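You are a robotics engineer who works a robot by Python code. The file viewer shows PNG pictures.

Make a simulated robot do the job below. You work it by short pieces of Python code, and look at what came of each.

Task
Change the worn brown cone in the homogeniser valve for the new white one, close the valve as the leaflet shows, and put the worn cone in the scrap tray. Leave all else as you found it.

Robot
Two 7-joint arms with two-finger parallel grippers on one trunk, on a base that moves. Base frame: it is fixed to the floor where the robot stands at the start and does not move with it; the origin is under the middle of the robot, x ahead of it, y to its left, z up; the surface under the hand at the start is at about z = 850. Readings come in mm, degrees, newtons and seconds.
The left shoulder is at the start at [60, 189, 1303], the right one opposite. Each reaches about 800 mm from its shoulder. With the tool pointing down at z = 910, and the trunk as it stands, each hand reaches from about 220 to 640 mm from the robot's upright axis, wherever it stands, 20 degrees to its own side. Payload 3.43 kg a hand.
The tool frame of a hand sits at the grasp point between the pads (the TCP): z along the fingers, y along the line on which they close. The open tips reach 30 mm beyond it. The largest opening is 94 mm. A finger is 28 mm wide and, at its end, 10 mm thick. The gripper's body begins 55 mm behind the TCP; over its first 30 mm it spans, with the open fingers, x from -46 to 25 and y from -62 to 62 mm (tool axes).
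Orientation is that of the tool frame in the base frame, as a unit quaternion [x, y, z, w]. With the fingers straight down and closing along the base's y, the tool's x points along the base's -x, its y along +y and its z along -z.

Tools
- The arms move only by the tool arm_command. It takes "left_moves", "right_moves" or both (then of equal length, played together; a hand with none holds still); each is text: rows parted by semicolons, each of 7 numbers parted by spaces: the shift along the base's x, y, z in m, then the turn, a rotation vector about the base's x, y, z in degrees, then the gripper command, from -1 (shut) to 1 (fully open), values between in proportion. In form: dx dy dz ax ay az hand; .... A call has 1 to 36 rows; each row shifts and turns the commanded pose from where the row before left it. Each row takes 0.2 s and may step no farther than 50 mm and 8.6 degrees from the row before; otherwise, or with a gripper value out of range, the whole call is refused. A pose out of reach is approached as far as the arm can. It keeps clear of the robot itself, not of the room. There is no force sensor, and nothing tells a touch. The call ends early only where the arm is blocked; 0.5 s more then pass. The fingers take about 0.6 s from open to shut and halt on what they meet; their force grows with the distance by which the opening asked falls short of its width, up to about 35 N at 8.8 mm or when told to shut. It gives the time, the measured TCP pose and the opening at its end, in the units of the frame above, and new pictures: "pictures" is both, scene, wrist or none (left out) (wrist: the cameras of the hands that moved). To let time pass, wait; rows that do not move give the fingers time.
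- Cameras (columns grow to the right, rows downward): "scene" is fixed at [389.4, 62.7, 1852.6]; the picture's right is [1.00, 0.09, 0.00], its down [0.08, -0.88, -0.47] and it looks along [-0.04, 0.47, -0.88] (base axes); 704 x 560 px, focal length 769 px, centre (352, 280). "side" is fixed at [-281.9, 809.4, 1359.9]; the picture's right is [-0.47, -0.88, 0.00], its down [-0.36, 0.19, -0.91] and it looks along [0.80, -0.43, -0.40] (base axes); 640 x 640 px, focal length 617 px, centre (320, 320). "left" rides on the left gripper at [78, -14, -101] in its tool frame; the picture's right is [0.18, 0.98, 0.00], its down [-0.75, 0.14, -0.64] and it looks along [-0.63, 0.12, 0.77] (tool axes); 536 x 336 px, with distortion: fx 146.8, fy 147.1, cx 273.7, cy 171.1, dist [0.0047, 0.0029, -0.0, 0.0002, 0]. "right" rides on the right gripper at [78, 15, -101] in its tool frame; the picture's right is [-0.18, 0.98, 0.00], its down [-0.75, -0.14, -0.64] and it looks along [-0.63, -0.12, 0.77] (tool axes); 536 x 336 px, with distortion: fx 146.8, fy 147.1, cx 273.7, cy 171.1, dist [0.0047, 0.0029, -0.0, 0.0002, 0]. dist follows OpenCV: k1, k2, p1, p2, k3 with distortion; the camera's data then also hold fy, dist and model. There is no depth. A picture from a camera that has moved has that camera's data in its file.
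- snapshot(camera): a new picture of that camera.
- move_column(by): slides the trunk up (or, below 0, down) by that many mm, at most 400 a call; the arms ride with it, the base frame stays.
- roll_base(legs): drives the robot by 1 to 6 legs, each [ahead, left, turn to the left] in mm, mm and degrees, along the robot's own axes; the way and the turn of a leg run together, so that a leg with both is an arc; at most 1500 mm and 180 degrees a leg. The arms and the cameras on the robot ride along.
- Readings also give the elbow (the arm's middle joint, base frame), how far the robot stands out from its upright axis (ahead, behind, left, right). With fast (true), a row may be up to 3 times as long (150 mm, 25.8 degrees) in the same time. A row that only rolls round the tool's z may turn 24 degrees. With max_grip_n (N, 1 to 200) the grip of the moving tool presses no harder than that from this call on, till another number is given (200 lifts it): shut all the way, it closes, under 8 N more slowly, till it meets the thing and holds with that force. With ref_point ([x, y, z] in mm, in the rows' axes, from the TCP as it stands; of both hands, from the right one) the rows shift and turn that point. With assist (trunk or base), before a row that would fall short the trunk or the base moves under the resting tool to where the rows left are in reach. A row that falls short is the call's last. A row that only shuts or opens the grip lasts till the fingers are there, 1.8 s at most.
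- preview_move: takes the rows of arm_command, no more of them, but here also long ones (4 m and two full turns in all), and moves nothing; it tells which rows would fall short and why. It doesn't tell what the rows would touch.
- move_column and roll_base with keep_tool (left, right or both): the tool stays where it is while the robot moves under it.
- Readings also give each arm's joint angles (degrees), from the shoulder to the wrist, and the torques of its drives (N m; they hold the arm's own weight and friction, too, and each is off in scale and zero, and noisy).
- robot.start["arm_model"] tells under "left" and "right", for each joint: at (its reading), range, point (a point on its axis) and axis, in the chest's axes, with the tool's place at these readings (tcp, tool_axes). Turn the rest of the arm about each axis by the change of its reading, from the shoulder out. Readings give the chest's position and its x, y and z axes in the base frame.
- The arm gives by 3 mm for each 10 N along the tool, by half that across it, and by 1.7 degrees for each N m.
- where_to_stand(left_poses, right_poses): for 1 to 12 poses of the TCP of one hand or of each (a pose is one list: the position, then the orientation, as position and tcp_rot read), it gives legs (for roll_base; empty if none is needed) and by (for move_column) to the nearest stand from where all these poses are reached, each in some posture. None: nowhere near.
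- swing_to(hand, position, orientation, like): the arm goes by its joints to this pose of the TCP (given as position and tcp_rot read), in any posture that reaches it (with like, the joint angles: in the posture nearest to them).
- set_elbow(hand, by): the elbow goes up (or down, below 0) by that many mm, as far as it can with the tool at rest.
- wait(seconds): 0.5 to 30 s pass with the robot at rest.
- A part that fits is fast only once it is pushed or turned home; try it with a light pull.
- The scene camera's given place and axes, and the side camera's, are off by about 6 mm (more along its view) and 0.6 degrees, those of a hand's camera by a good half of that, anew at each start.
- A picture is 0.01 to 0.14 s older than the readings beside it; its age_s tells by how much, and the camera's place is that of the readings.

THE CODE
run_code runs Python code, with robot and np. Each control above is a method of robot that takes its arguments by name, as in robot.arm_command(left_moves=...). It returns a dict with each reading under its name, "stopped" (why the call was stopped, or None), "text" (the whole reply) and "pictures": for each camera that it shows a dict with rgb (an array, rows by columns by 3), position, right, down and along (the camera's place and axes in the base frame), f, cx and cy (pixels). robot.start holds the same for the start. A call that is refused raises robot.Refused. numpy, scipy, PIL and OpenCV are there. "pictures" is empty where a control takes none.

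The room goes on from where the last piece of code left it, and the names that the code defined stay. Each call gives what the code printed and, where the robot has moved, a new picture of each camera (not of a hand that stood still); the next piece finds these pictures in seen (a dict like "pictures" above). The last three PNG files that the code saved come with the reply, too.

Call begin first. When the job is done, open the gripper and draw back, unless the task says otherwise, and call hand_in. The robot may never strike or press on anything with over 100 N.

Request:
begin()

```text
The code runs in /workdir/runs/start0.
t: 0.0
left_position: [358.4, 474.0, 1145.3]
left_tcp_rot: [0.0, 1.0, 0.0, -0.001]
left_finger_gap: 94.1
left_joint angles: [43.7, 32.1, 6.9, 101.6, 0.0, 39.4, -43.7]
left_joint torques: [0.49, -12.44, -8.22, -3.68, 0.19, -0.08, 0.29]
left_elbow: [214.2, 333.2, 1538.7]
right_position: [349.1, 23.2, 1141.5]
right_tcp_rot: [0.0, 1.0, -0.001, -0.001]
right_finger_gap: 93.9
right_joint angles: [-36.3, 19.5, 19.4, 107.8, 0.0, 33.2, 36.2]
right_joint torques: [-0.28, -12.41, -10.15, -2.9, -0.03, 0.0, -0.02]
right_elbow: [204.0, -84.1, 1551.8]
trunk travel left (down, up): [-875.0, 115.0]
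robot x, y, heading: [-0.6, 0.5, 0.1]
stands out: [413.0, 230.0, 536.0, 279.0]
chest position: [2.0, 1.7, 1302.7]
chest axes: [[1.0, 0.0, -0.0012], [0.0, 1.0, -0.0015], [0.0012, 0.0015, 1.0]]
at 0 s; pictures: scene, right, left, side
```

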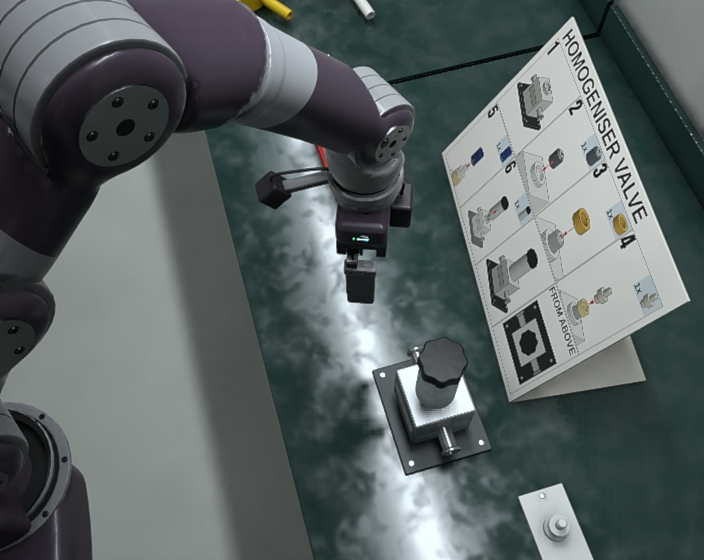

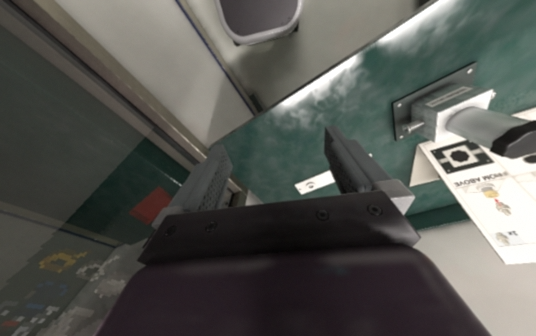

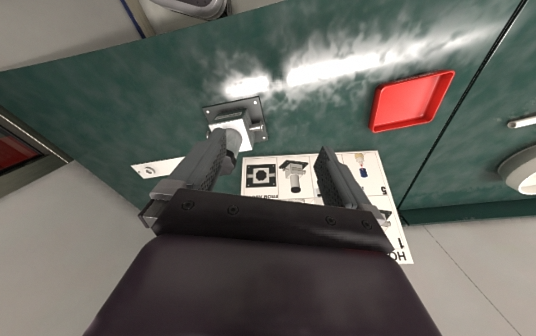

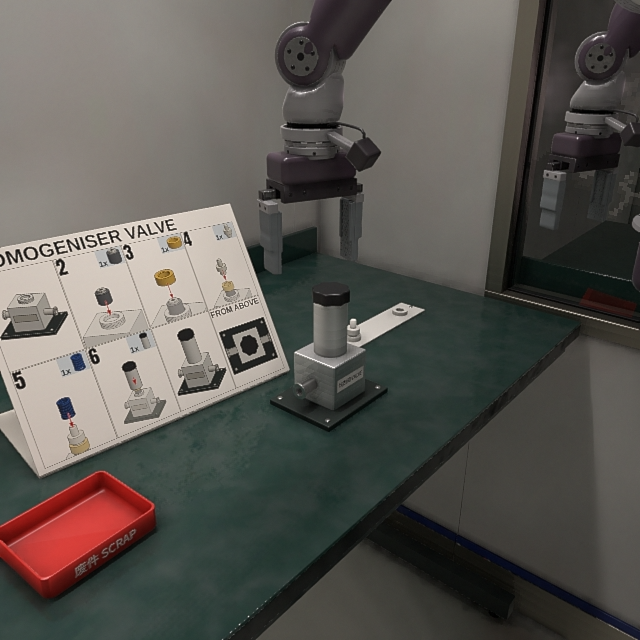

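```python
import cv2, numpy as np, pickle
from PIL import Image
st=robot.start
print(st.keys())
print(st['text'])
P=st['pictures']
for k,v in P.items(): print(k,{a:b for a,b in v.items() if a!='rgb'})
def crop(img,x0,y0,x1,y1,s,name):
    c=img[y0:y1,x0:x1]
    c=cv2.resize(c,None,fx=s,fy=s,interpolation=cv2.INTER_CUBIC)
    Image.fromarray(c).save(name)
crop(P['side']['rgb'],0,190,320,490,4,'a.png')
crop(P['scene']['rgb'],420,0,704,420,3,'b.png')
crop(P['side']['rgb'],250,260,450,440,5,'c.png')
print(st['arm_model'])
```

```text
dict_keys(['stopped', 'text', 't', 'left_position', 'left_tcp_rot', 'left_finger_gap', 'left_joint angles', 'left_joint torques', 'left_elbow', 'right_position', 'right_tcp_rot', 'right_finger_gap', 'right_joint angles', 'right_joint torques', 'right_elbow', 'trunk travel left (down, up)', 'robot x, y, heading', 'stands out', 'chest position', 'chest axes', 'pictures', 'arm_model'])
t: 0.0
left_position: [358.4, 474.0, 1145.3]
left_tcp_rot: [0.0, 1.0, 0.0, -0.001]
left_finger_gap: 94.1
left_joint angles: [43.7, 32.1, 6.9, 101.6, 0.0, 39.4, -43.7]
left_joint torques: [0.49, -12.44, -8.22, -3.68, 0.19, -0.08, 0.29]
left_elbow: [214.2, 333.2, 1538.7]
right_position: [349.1, 23.2, 1141.5]
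right_tcp_rot: [0.0, 1.0, -0.001, -0.001]
right_finger_gap: 93.9
right_joint angles: [-36.3, 19.5, 19.4, 107.8, 0.0, 33.2, 36.2]
right_joint torques: [-0.28, -12.41, -10.15, -2.9, -0.03, 0.0, -0.02]
right_elbow: [204.0, -84.1, 1551.8]
trunk travel left (down, up): [-875.0, 115.0]
robot x, y, heading: [-0.6, 0.5, 0.1]
stands out: [413.0, 230.0, 536.0, 279.0]
chest position: [2.0, 1.7, 1302.7]
chest axes: [[1.0, 0.0, -0.0012], [0.0, 1.0, -0.0015], [0.0012, 0.0015, 1.0]]
scene {'position': array([ 389.4,   62.7, 1852.6]), 'right': array([0.9963, 0.086 , 0.    ]), 'down': array([ 0.076 , -0.8804, -0.4681]), 'along': array([-0.0403,  0.4663, -0.8837]), 'f': 769.3, 'cx': 352.0, 'cy': 280.0, 'age_s': 0.064}
right {'position': array([ 272.5,   38.4, 1241.8]), 'right': array([ 1.829e-01,  9.831e-01, -5.000e-04]), 'down': array([ 0.7533, -0.1398,  0.6427]), 'along': array([ 0.6317, -0.1179, -0.7661]), 'f': 146.8, 'cx': 273.7, 'cy': 171.1, 'fy': 147.1, 'dist': array([ 0.0047,  0.0029, -0.    ,  0.0002,  0.    ]), 'model': 'radial', 'age_s': 0.066}
left {'position': array([ 279.1,  459. , 1246. ]), 'right': array([-1.832e-01,  9.831e-01, -5.000e-04]), 'down': array([0.7548, 0.141 , 0.6405]), 'along': array([ 0.6298,  0.117 , -0.7679]), 'f': 146.8, 'cx': 273.7, 'cy': 171.1, 'fy': 147.1, 'dist': array([ 0.0047,  0.0029, -0.    ,  0.0002,  0.    ]), 'model': 'radial', 'age_s': 0.091}
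side {'position': array([-281.9,  809.4, 1359.9]), 'right': array([-0.4748, -0.8801,  0.    ]), 'down': array([-0.3561,  0.1921, -0.9145]), 'along': array([ 0.8048, -0.4341, -0.4046]), 'f': 617.1, 'cx': 320.0, 'cy': 320.0, 'age_s': 0.09}
{'left': {'at': [43.73, 32.13, 6.86, 101.55, -0.03, 39.42, -43.71], 'range': [[-129.0, 129.0], [-18.0, 155.0], [-26.0, 95.0], [2.0, 147.0], [-164.0, 164.0], [-115.0, 55.0], [-172.0, 172.0]], 'point': [[58.5, 187.1, -99.2], [58.4, 186.9, 0.8], [119.2, 245.1, 135.4], [210.8, 332.6, 237.2], [269.9, 389.2, 192.5], [354.6, 470.2, 50.8], [354.7, 470.4, -19.2]], 'axis': [[-0.0012, -0.0015, 1.0], [-0.6912, 0.7226, 0.0002], [-0.6912, 0.7226, 0.0002], [-0.6912, 0.7226, 0.0002], [-0.4602, -0.4404, 0.7709], [-0.6909, 0.7229, 0.0005], [-0.0015, -0.0021, 1.0]], 'slides': [False, False, False, False, False, False, False], 'tcp': [354.9, 470.6, -154.2], 'tool_axes': [[-1.0, 0.0, -0.0015], [0.0, 1.0, 0.0021], [0.0015, 0.0021, -1.0]]}, 'right': {'at': [-36.26, 19.52, 19.39, 107.83, 0.01, 33.25, 36.25], 'range': [[-129.0, 129.0], [-18.0, 155.0], [-26.0, 95.0], [2.0, 147.0], [-164.0, 164.0], [-115.0, 55.0], [-172.0, 172.0]], 'point': [[58.5, -190.6, -99.8], [58.4, -190.7, 0.2], [100.9, -159.6, 149.9], [203.0, -84.8, 251.9], [264.7, -39.5, 198.7], [346.3, 20.4, 45.1], [346.4, 20.5, -24.9]], 'axis': [[0.0012, 0.0015, -1.0], [-0.5914, 0.8063, 0.0004], [-0.5914, 0.8063, 0.0004], [-0.5914, 0.8063, 0.0004], [0.4433, 0.3256, -0.8351], [-0.5913, 0.8065, 0.0006], [0.0014, 0.0018, -1.0]], 'slides': [False, False, False, False, False, False, False], 'tcp': [346.5, 20.7, -159.9], 'tool_axes': [[-1.0, 0.0, -0.0014], [0.0, 1.0, 0.0018], [0.0014, 0.0018, -1.0]]}}
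at 0 s; pictures: a.png, b.png, c.png
```

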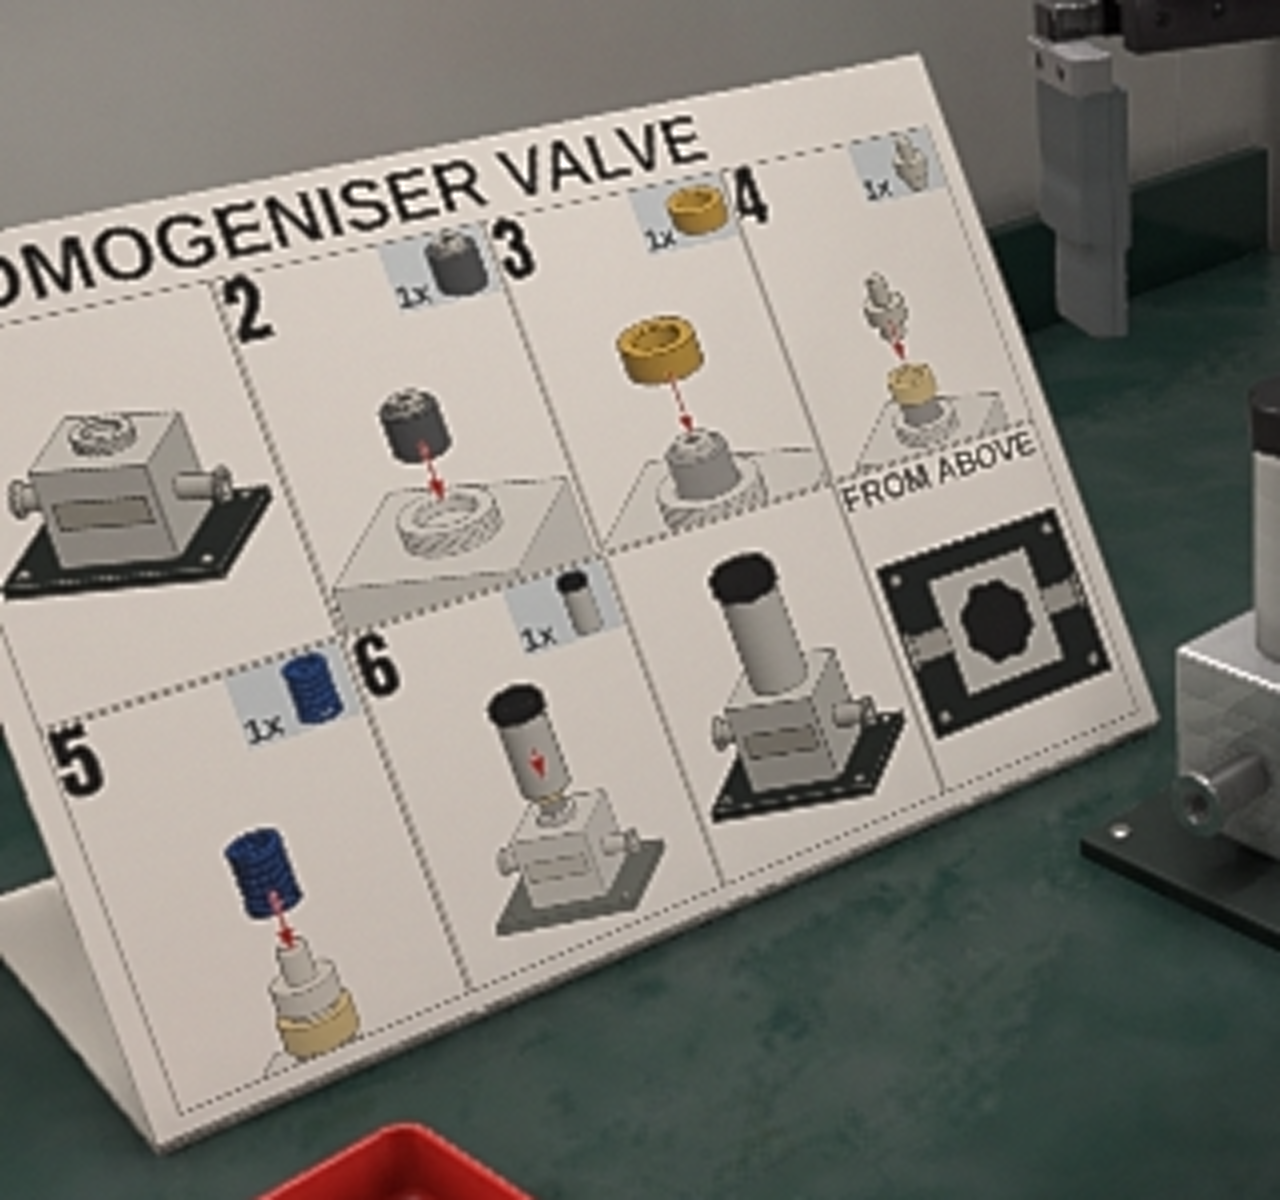

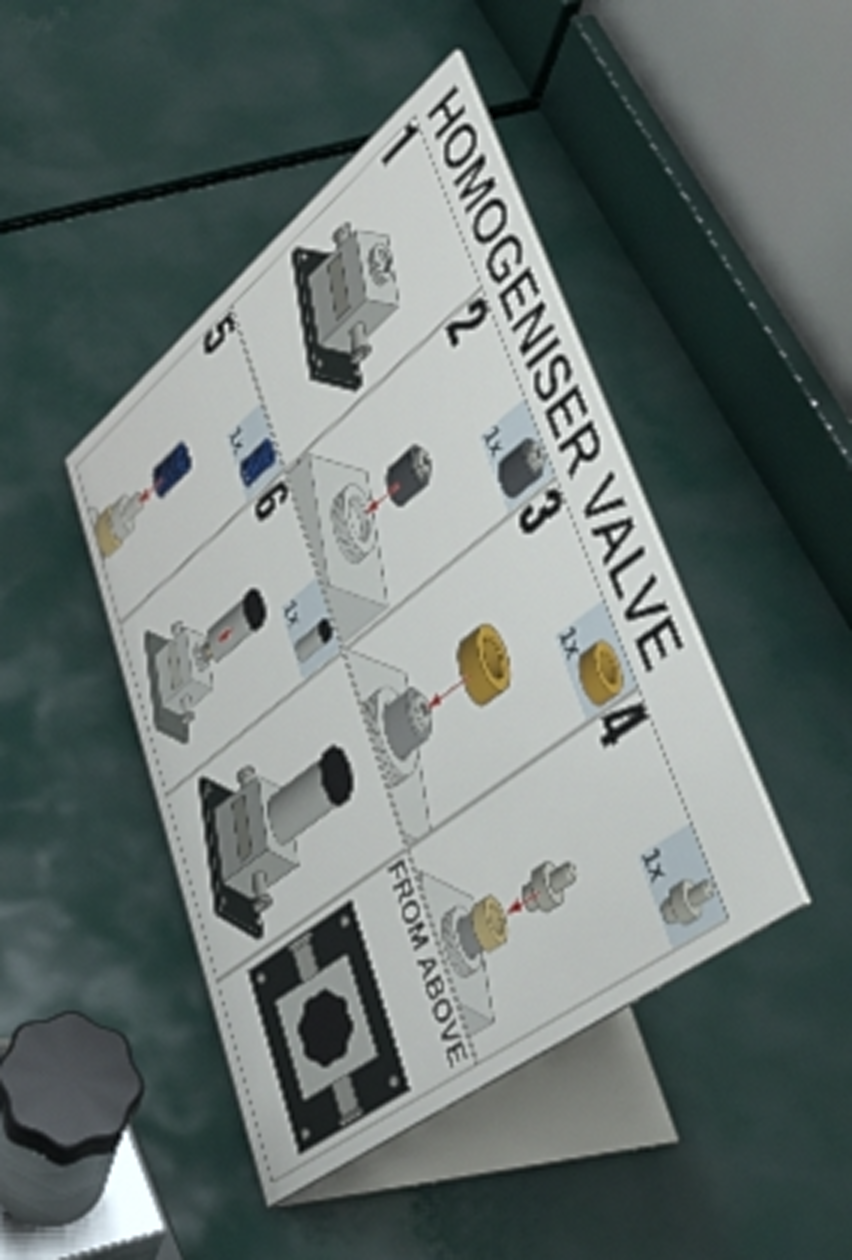

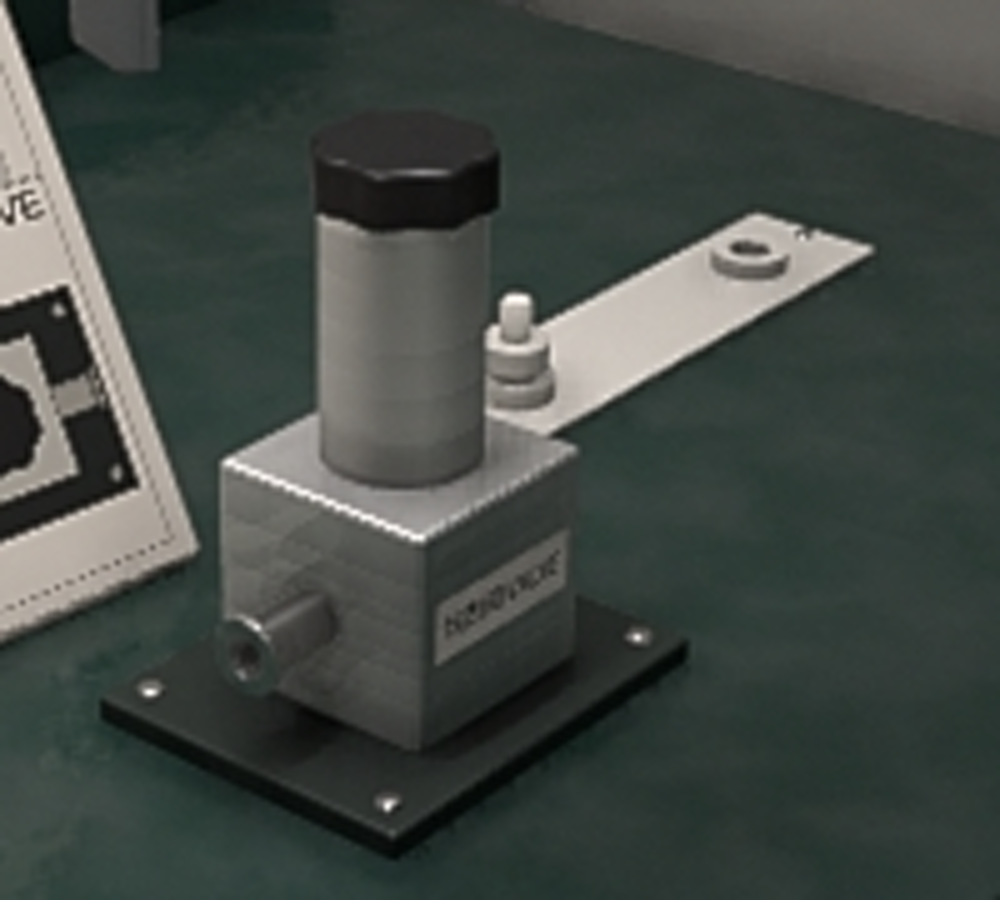

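```python
from scipy.spatial.transform import Rotation as Rot
def ray(c,u,v):
    fx=c['f']; fy=c.get('fy',fx)
    if 'dist' in c and c['dist'] is not None:
        K=np.array([[fx,0,c['cx']],[0,fy,c['cy']],[0,0,1.]])
        x,y=cv2.undistortPoints(np.array([[[u,v]]],float),K,np.array(c['dist'],float))[0,0]
    else: x=(u-c['cx'])/fx; y=(v-c['cy'])/fy
    d=x*np.array(c['right'])+y*np.array(c['down'])+np.array(c['along'])
    return np.array(c['position'],float),d/np.linalg.norm(d)
def onz(c,u,v,z):
    o,d=ray(c,u,v); return o+d*(z-o[2])/d[2]
def proj(c,p):
    p=np.array(p,float); q=p-np.array(c['position']); z=q@c['along']; x=(q@c['right'])/z; y=(q@c['down'])/z
    if 'dist' in c:
        k1,k2,p1,p2,k3=c['dist']; r2=x*x+y*y; s=1+k1*r2+k2*r2*r2
        x,y=x*s+2*p1*x*y+p2*(r2+2*x*x),y*s+p1*(r2+2*y*y)+2*p2*x*y
    return np.stack([c['cx']+c['f']*x,c['cy']+c.get('fy',c['f'])*y],-1)
def tri(*obs):
    A=np.zeros((3,3));b=np.zeros(3);R=[]
    for c,u,v in obs:
        o,d=ray(c,u,v);M=np.eye(3)-np.outer(d,d);A+=M;b+=M@o;R.append((M,o))
    p=np.linalg.solve(A,b)
    return p.round(1),[round(float(np.linalg.norm(M@(p-o))),1) for M,o in R]
np.set_printoptions(suppress=True,precision=2,linewidth=150)
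S=P['scene'];D=P['side']
print('cap top',tri((S,443,360),(D,331,289)))
print('cone top',tri((S,562,521),(D,353,319.5)))
print('screws',tri((S,382.5,375),(D,327.5,420.5)),tri((S,411.5,463),(D,377.5,387)))
print('socket2',onz(D,400,310,860))
for u,v in [(105,472),(156,505),(42,583),(0,527)]: print('tray',onz(D,u,v,875))
for u,v in [(38,476),(290,370)]: print('leaflet',onz(D,u,v,850))
print(tri((S,689,300),(D,230,204)),tri((S,509,402),(D,290,370)),tri((S,442,153),(D,39,477)))
crop(S['rgb'],350,320,620,560,4,'a.png')
crop(P['left']['rgb'],110,40,480,280,3,'b.png')
crop(P['right']['rgb'],280,40,536,280,4,'c.png')
```

```text
cap top (array([ 461.2,  395.5, 1035.7]), [5.1, 5.1])
cone top (array([623. , 257.1, 894.7]), [5.7, 5.7])
screws (array([394.6, 438.5, 859.1]), [6.1, 6.1]) (array([440.2, 321. , 859.9]), [5.9, 5.9])
socket2 [678.73 102.34 860.  ]
tray [397.51 747.69 875.  ]
tray [306.92 707.52 875.  ]
tray [247.31 836.41 875.  ]
tray [353.1  868.51 875.  ]
leaflet [465.37 822.75 850.  ]
leaflet [569.21 409.16 850.  ]
(array([ 712.9,  452.4, 1117.3]), [5.1, 5.1]) (array([567.9, 415.9, 855.1]), [6.1, 6.1]) (array([465.7, 826.2, 853. ]), [6.1, 6.1])
at 0 s; pictures: a.png, b.png, c.png
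```

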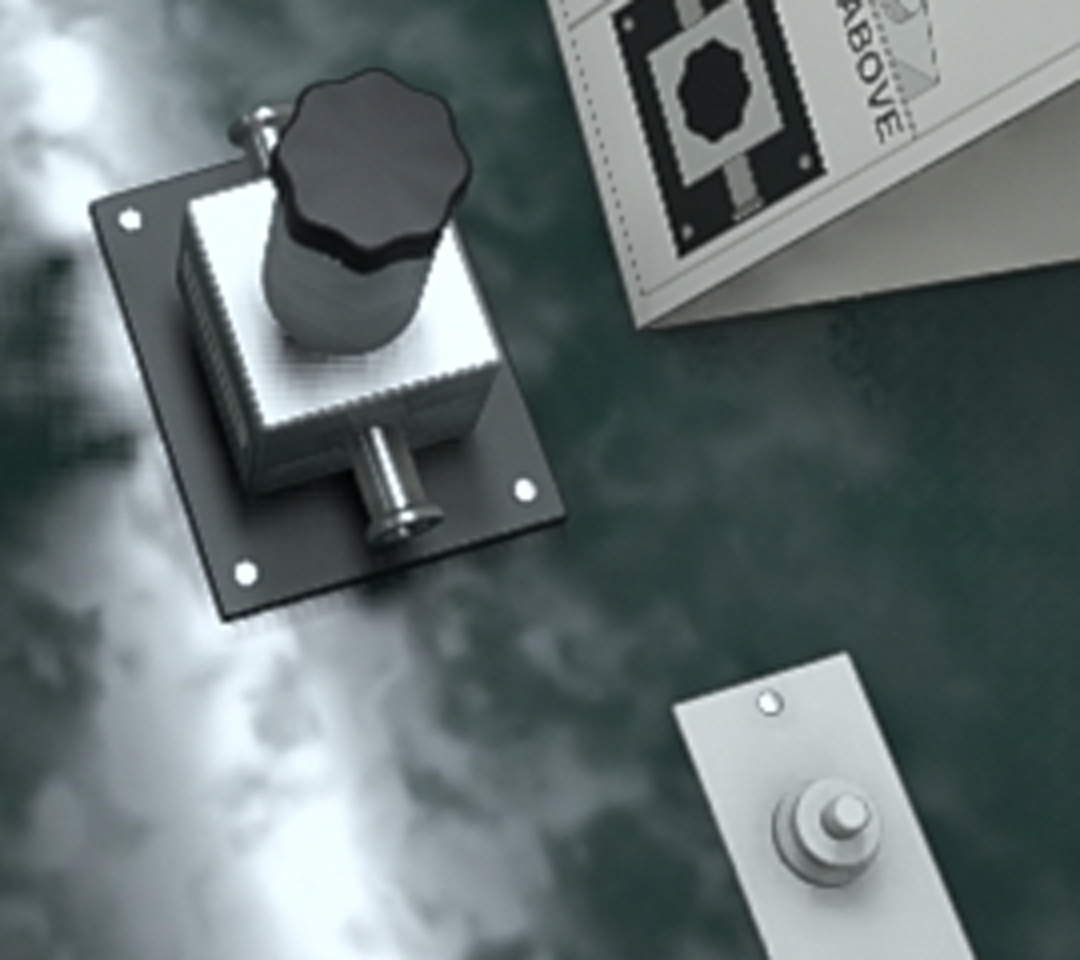

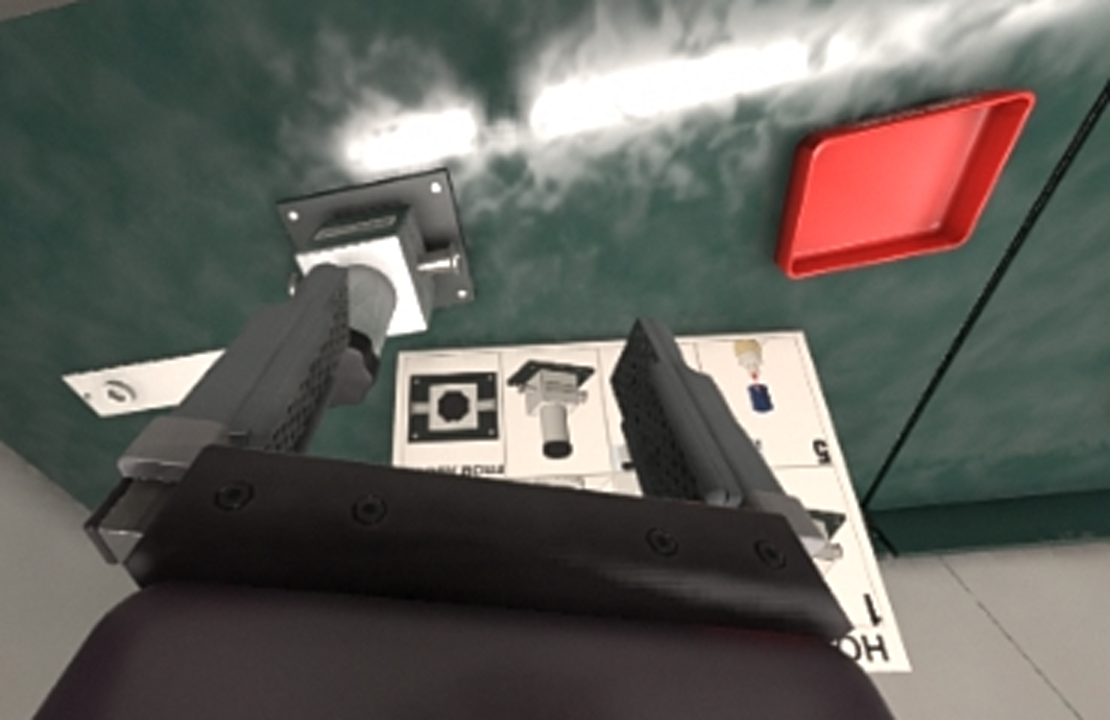

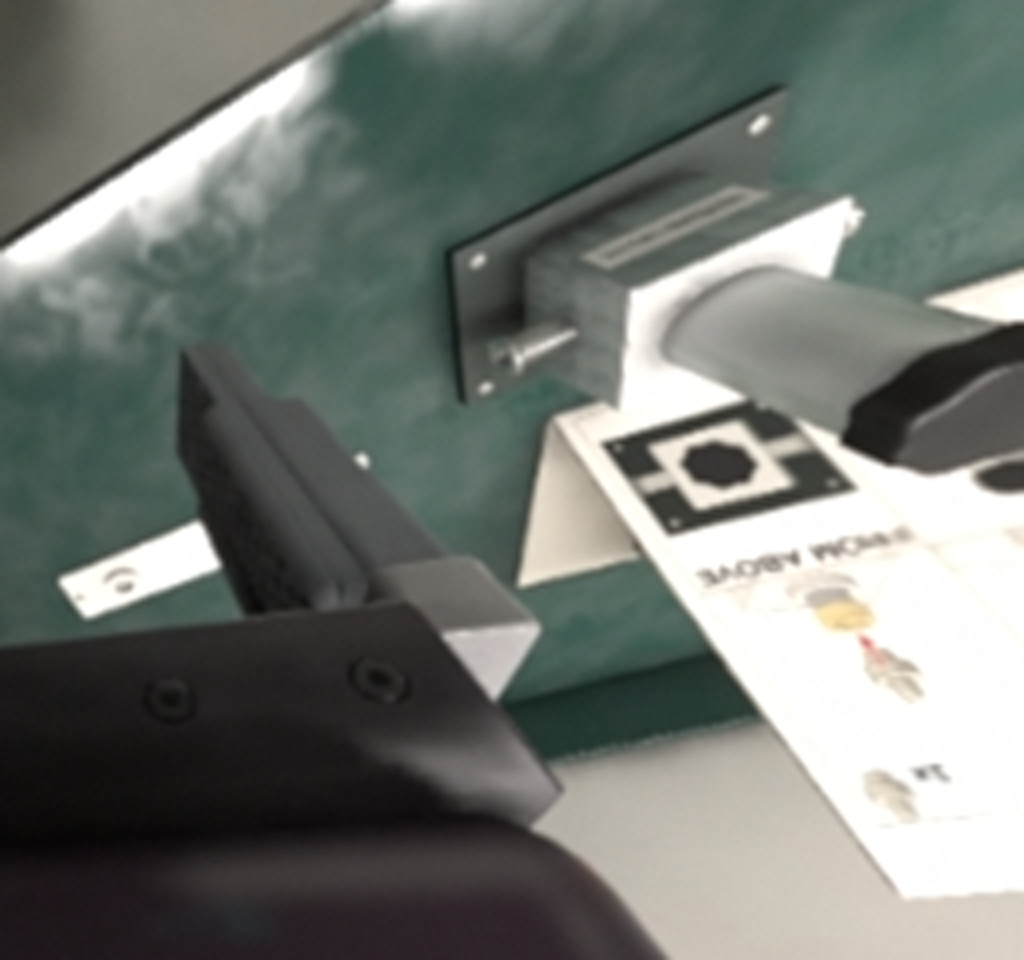

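```python
LOG=[]
state={'r':st}
R0=Rot.from_quat([0,1,0,0])
def Ryaw(y): return Rot.from_euler('z',y,degrees=True)*R0
cmd={'left':[np.array(st['left_position'],float),Rot.from_quat(st['left_tcp_rot']),1.0],
     'right':[np.array(st['right_position'],float),Rot.from_quat(st['right_tcp_rot']),1.0]}
def yawof(q):
    r=(Rot.from_quat(q)*R0.inv()); e=r.as_euler('ZYX',degrees=True); return e
def rep(r,h='left'):
    print('t',r['t'],'pos',np.array(r[h+'_position']),'ypr',yawof(r[h+'_tcp_rot']),'gap',r[h+'_finger_gap'],'j',np.array(r[h+'_joint angles']),'stop',r['stopped'])
def mkrows(h,p=None,R=None,g=None,step=30,astep=8,rv=None,nmin=1):
    p0,Rc,g0=cmd[h]
    p=p0 if p is None else np.array(p,float)
    if rv is None:
        R=Rc if R is None else R
        rv=np.degrees((R*Rc.inv()).as_rotvec())
    rv=np.array(rv,float)
    g=g0 if g is None else g
    n=int(max(nmin,np.ceil(np.linalg.norm(p-p0)/step),np.ceil(np.linalg.norm(rv)/astep)))
    rows=[list((p-p0)/n/1000)+list(rv/n)+[g]]*n
    return rows,p,Rot.from_rotvec(np.radians(rv))*Rc,g
def txt(rows): return '; '.join(' '.join('%.6f'%x for x in r) for r in rows)
def go(p=None,R=None,g=None,h='left',pics=None,step=30,astep=8,rv=None,nmin=1,quiet=False,**kw):
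    rows,p,R,g=mkrows(h,p,R,g,step,astep,rv,nmin)
    for i in range(0,len(rows),36):
        a={h+'_moves':txt(rows[i:i+36])}
        if pics and i+36>=len(rows): a['pictures']=pics
        r=robot.arm_command(**a,**kw)
        if r['stopped']: print('STOPPED',r['stopped'],r['text']);break
    cmd[h]=[p,R,g]; state['r']=r
    if not quiet: rep(r,h)
    return r
def prev(p=None,R=None,h='left',rv=None):
    rows,p,R,g=mkrows(h,p,R,None,45,8,rv)
    print(robot.preview_move(**{h+'_moves':txt(rows[:36])})['text'])
def snap(cams=('left','scene','side'),tag=''):
    e={'tag':tag,'r':{k:v for k,v in state['r'].items() if k!='pictures'}}
    for c in cams:
        s=robot.snapshot(camera=c); e[c]=s['pictures'][c]
    LOG.append(e); return e
e=snap(tag='start')
print(robot.snapshot(camera='left')['text'])
r=go([400,395,1120],Ryaw(0)); print(r['text']); snap()
prev([461,395,1110],Ryaw(60))
```

```text
taken
t 1.9 pos [ 398.6  393.8 1121.2] ypr [-0.    0.11 -0.11] gap 94.1 j [ 31.1  31.7  10.  104.7   0.   33.7 -31.1] stop None
t: 1.9
left_position: [398.6, 393.8, 1121.2]
left_tcp_rot: [0.0, 1.0, -0.001, -0.001]
left_finger_gap: 94.1
left_joint angles: [31.1, 31.7, 10.0, 104.7, 0.0, 33.7, -31.1]
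left_joint torques: [0.7, -12.54, -7.8, -2.95, 0.21, -0.09, 0.27]
left_elbow: [239.4, 299.4, 1535.2]
right_position: [349.5, 23.1, 1141.7]
right_tcp_rot: [0.0, 1.0, -0.001, -0.001]
right_finger_gap: 93.9
right_joint angles: [-36.3, 19.6, 19.3, 107.7, 0.0, 33.4, 36.3]
right_joint torques: [-0.56, -12.78, -10.16, -2.66, -0.04, -0.01, 0.0]
right_elbow: [204.3, -81.9, 1552.8]
left joints allow a turn about the tool's z of: [140.0, -200.0]
trunk travel left (down, up): [-875.0, 115.0]
robot x, y, heading: [-0.6, 0.5, 0.1]
stands out: [453.0, 230.0, 456.0, 279.0]
chest position: [2.4, 1.3, 1302.7]
chest axes: [[1.0, 0.0, -0.0015], [0.0, 1.0, -0.0012], [0.0015, 0.0012, 1.0]]
every row is in reach
at 2 s; pictures: scene, left, side
```

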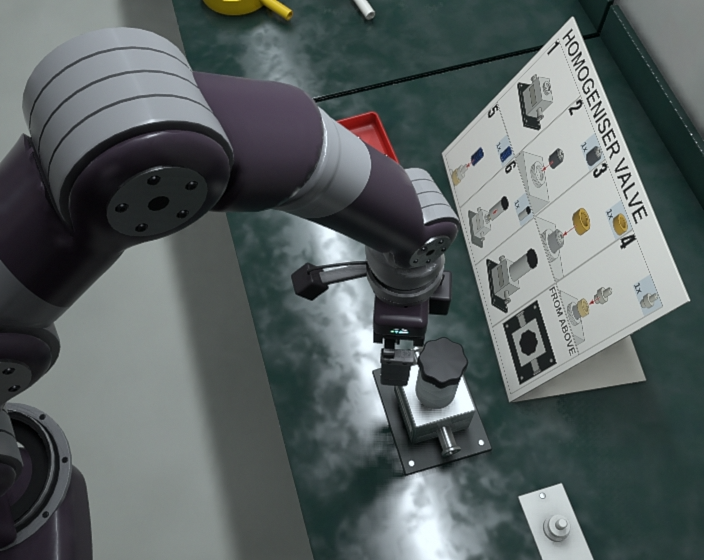

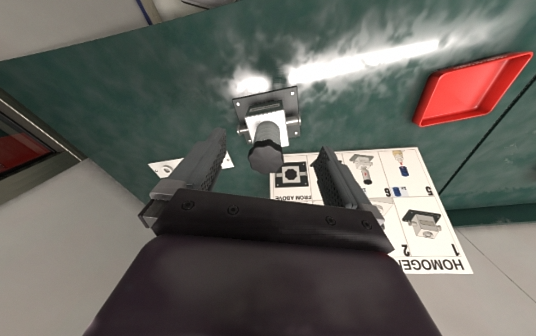

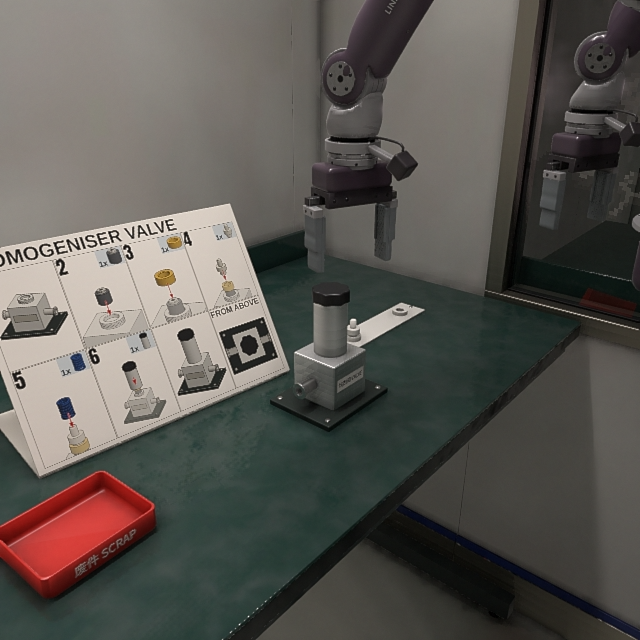

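```python
for yw in [0,-60,-120,60,120,180]:
    go([461,395,1090],Ryaw(yw) if abs(yw-yawof(cmd['left'][1].as_quat())[0])<170 else None,rv=None if abs(yw-yawof(cmd['left'][1].as_quat())[0])<170 else [0,0,yw-yawof(cmd['left'][1].as_quat())[0]])
    snap(tag='cap%d'%yw)
def sheet(es,cam,box,s,name,cols=3):
    ims=[]
    for e in es:
        x0,y0,x1,y1=box
        ims.append(cv2.resize(e[cam]['rgb'][y0:y1,x0:x1],None,fx=s,fy=s,interpolation=cv2.INTER_CUBIC))
    while len(ims)%cols: ims.append(np.zeros_like(ims[0]))
    Image.fromarray(np.vstack([np.hstack(ims[i:i+cols]) for i in range(0,len(ims),cols)])).save(name)
sheet(LOG[-6:],'left',(0,0,536,260),1.5,'a.png',2)
sheet(LOG[-6:],'side',(240,140,440,380),2,'b.png',3)
sheet(LOG[-6:],'scene',(330,240,560,480),2,'c.png',3)
```

```text
t 3.1 pos [ 460.8  392.5 1090.8] ypr [-0.    0.23 -0.11] gap 94.1 j [ 27.   43.3   7.8  91.2   0.   37.8 -27. ] stop None
t 5.1 pos [ 460.7  392.5 1090.5] ypr [-60.16  -0.31  -0.08] gap 94.1 j [ 27.1  42.7   8.9  90.7   0.4  37.5 -87.6] stop None
t 7.1 pos [ 459.8  393.6 1091.7] ypr [-120.1    -0.3    -0.17] gap 94.1 j [  27.1   42.3    9.8   90.1    0.1   37.9 -147.3] stop None
t 12.1 pos [ 459.   394.3 1091.4] ypr [60.16  0.21 -0.14] gap 94.1 j [27.2 41.1 12.3 88.5  0.2 38.1 32.9] stop None
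t 14.2 pos [ 458.8  394.6 1092.3] ypr [120.15  -0.14   0.21] gap 94.1 j [27.  40.7 13.  88.  -0.2 38.5 93.3] stop None
t 16.2 pos [ 459.1  393.5 1091.8] ypr [180.    -0.46   0.23] gap 94.1 j [ 27.1  40.6  13.7  87.3   0.1  38.8 152.8] stop None
at 16 s; pictures: scene, left, side, a.png, b.png, c.png
```

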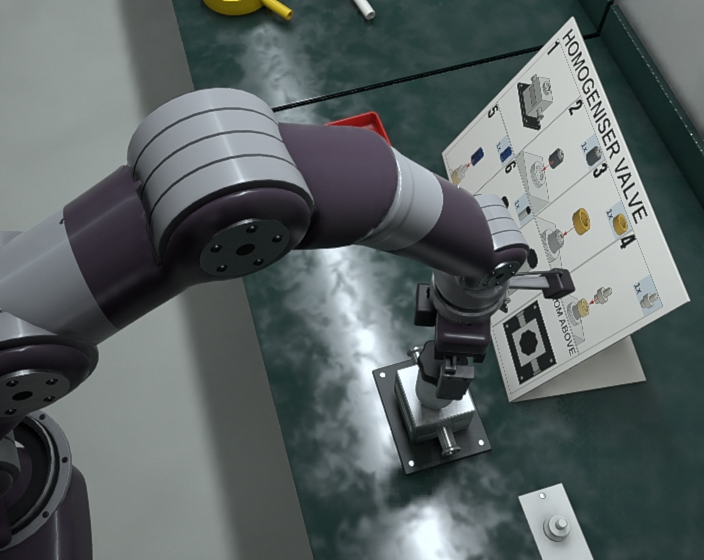

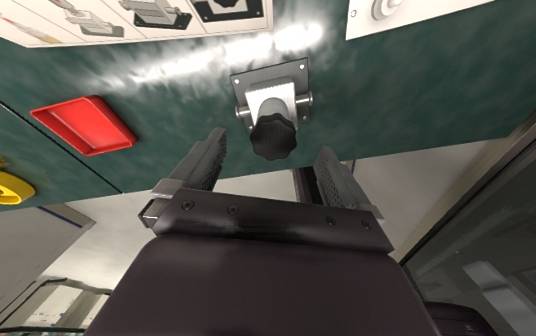

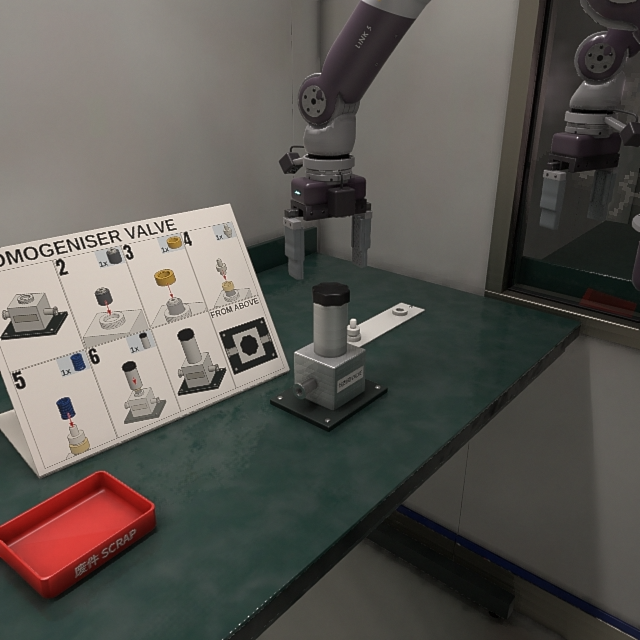

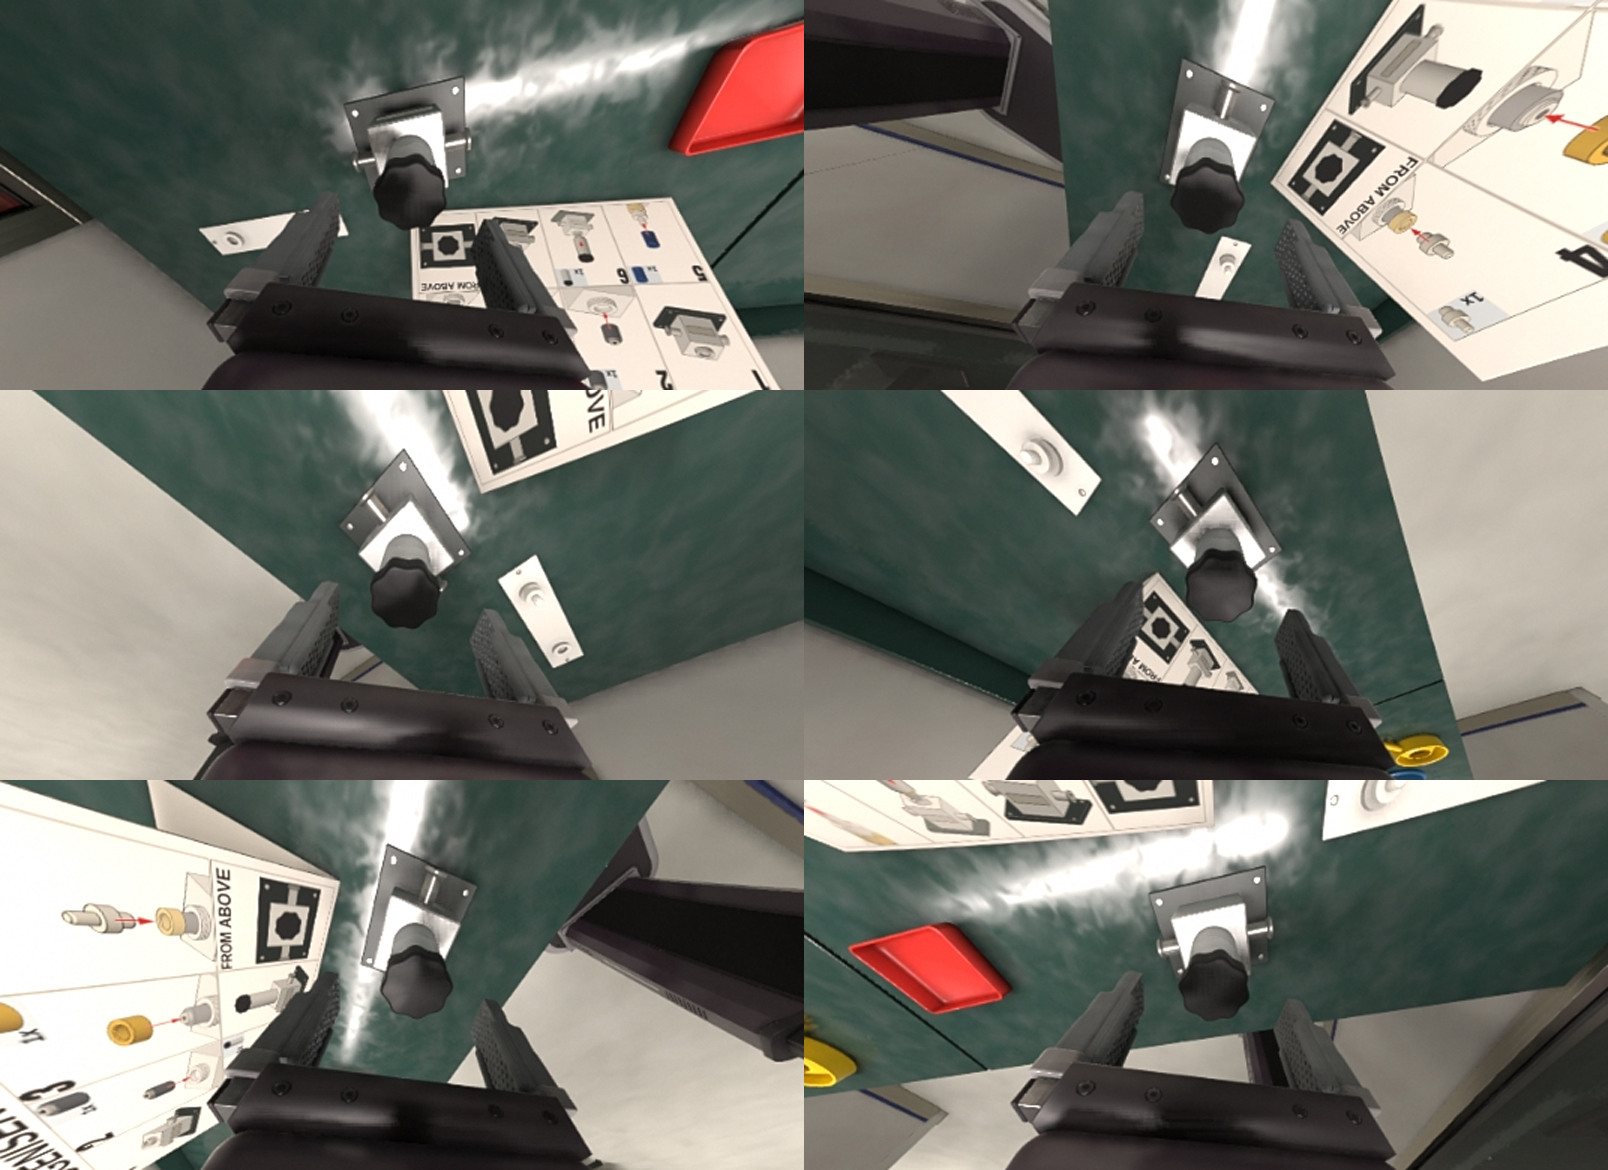

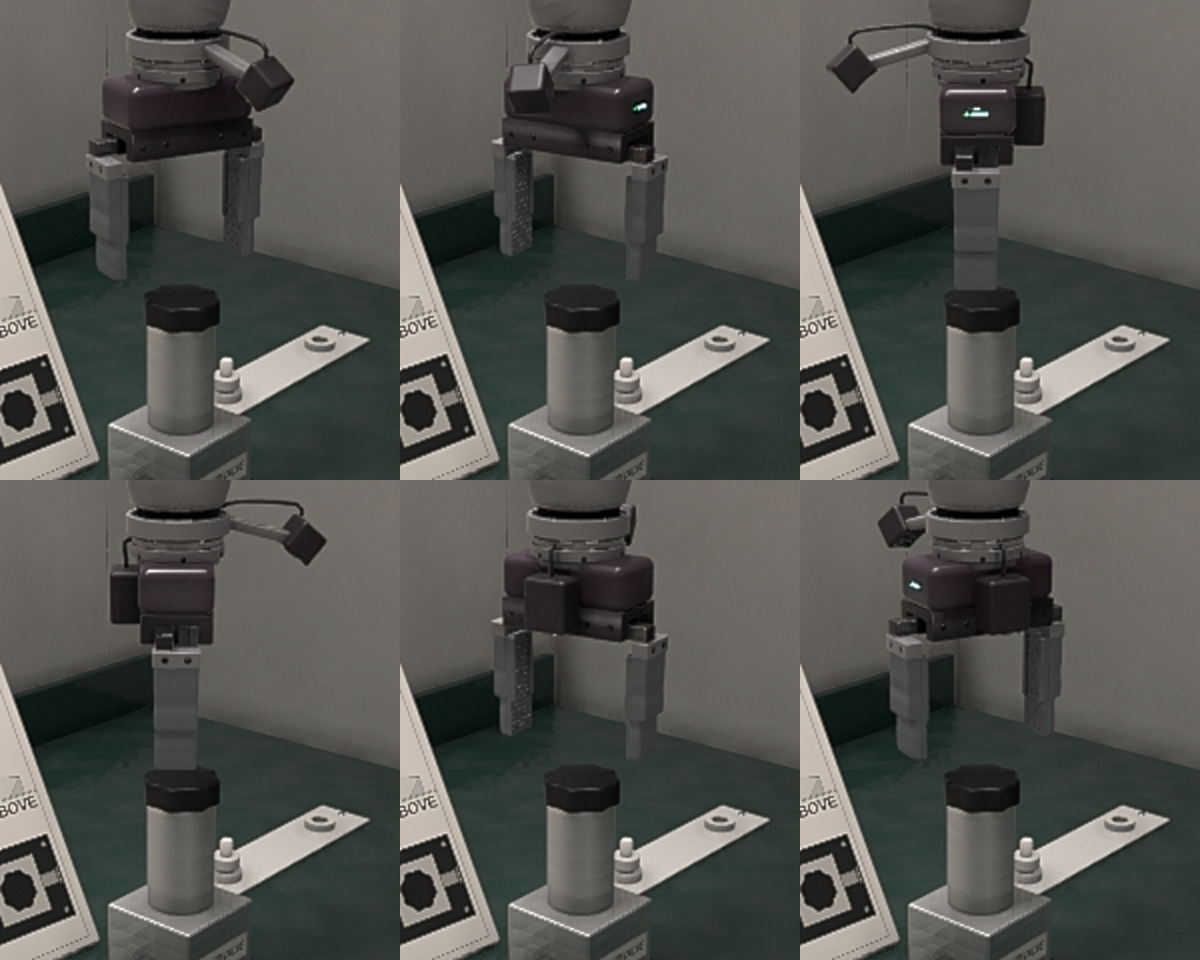

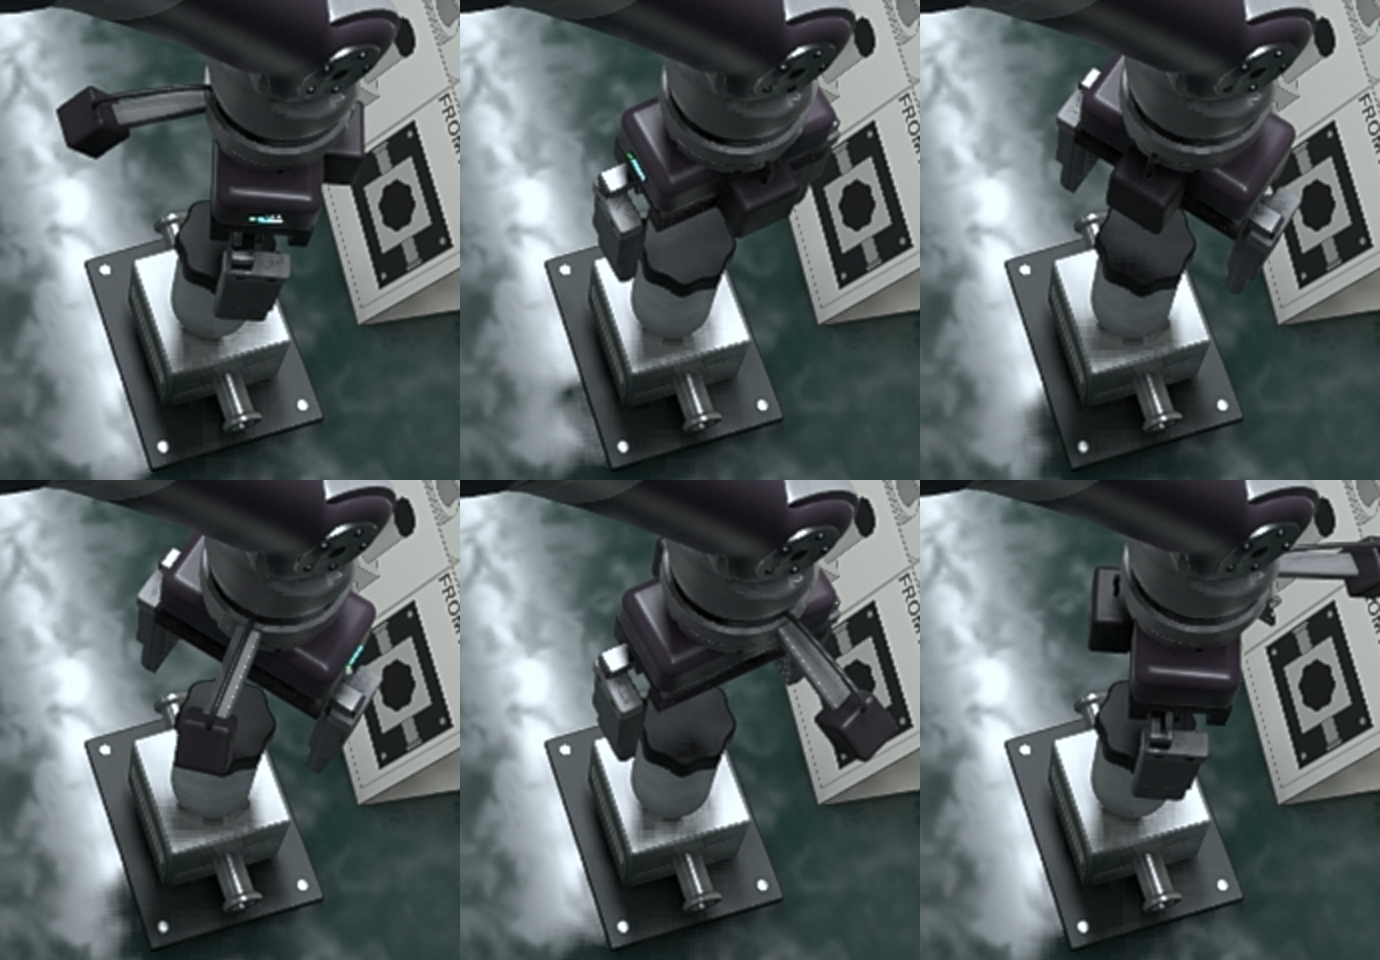

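```python
YAW={'y':180.}
def goy(p=None,yaw=None,g=None,**kw):
    if yaw is None: yaw=YAW['y']
    r=go(p,None,g,rv=[0,0,yaw-YAW['y']],**kw); YAW['y']=yaw; return r
goy([540,300,1100],90)
prev([623,257,950])
goy([623,257,1050],90); snap(tag='n1')
goy([623,257,950],90); snap(tag='n2')
goy(None,20); snap(tag='n3')
goy(None,-70); snap(tag='n4')
goy(None,-150); snap(tag='n5')
goy(None,20)
sheet(LOG[-5:],'left',(0,0,536,260),1.5,'a.png',2)
```

```text
t 19.1 pos [ 538.8  299.  1101.2] ypr [90.32 -0.16  0.16] gap 94.1 j [12.7 47.  10.1 76.2 -0.4 46.7 77.9] stop None
every row is in reach
t 20.6 pos [ 607.8  260.2 1060.1] ypr [90.   -0.24  0.08] gap 94.1 j [ 7.4 66.9  2.  55.5 -0.3 55.5 82.7] stop None
t 22.0 pos [608.7 261.2 959.4] ypr [90.   -0.24  0.08] gap 94.1 j [ 7.3 81.4  2.4 45.4 -0.3 50.8 82.8] stop None
t 24.4 pos [606.  260.2 959.9] ypr [19.58  0.    0.  ] gap 94.1 j [ 7.4 80.3  3.6 45.9 -0.1 50.  12.3] stop None
t 27.4 pos [606.2 260.2 960. ] ypr [-70.05  -0.32  -0.06] gap 94.1 j [  7.6  80.3   4.2  44.9   0.5  50.6 -78. ] stop None
t 29.8 pos [607.2 261.8 958.8] ypr [-150.2    -0.33   -0.09] gap 94.1 j [   7.5   80.9    4.3   43.4    0.1   51.7 -157.7] stop None
t 34.7 pos [606.9 261.  958.8] ypr [20.15 -0.3  -0.29] gap 94.1 j [ 7.5 79.3  6.1 43.8  0.1 50.2 12.5] stop None
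at 35 s; pictures: scene, left, side, a.png
```

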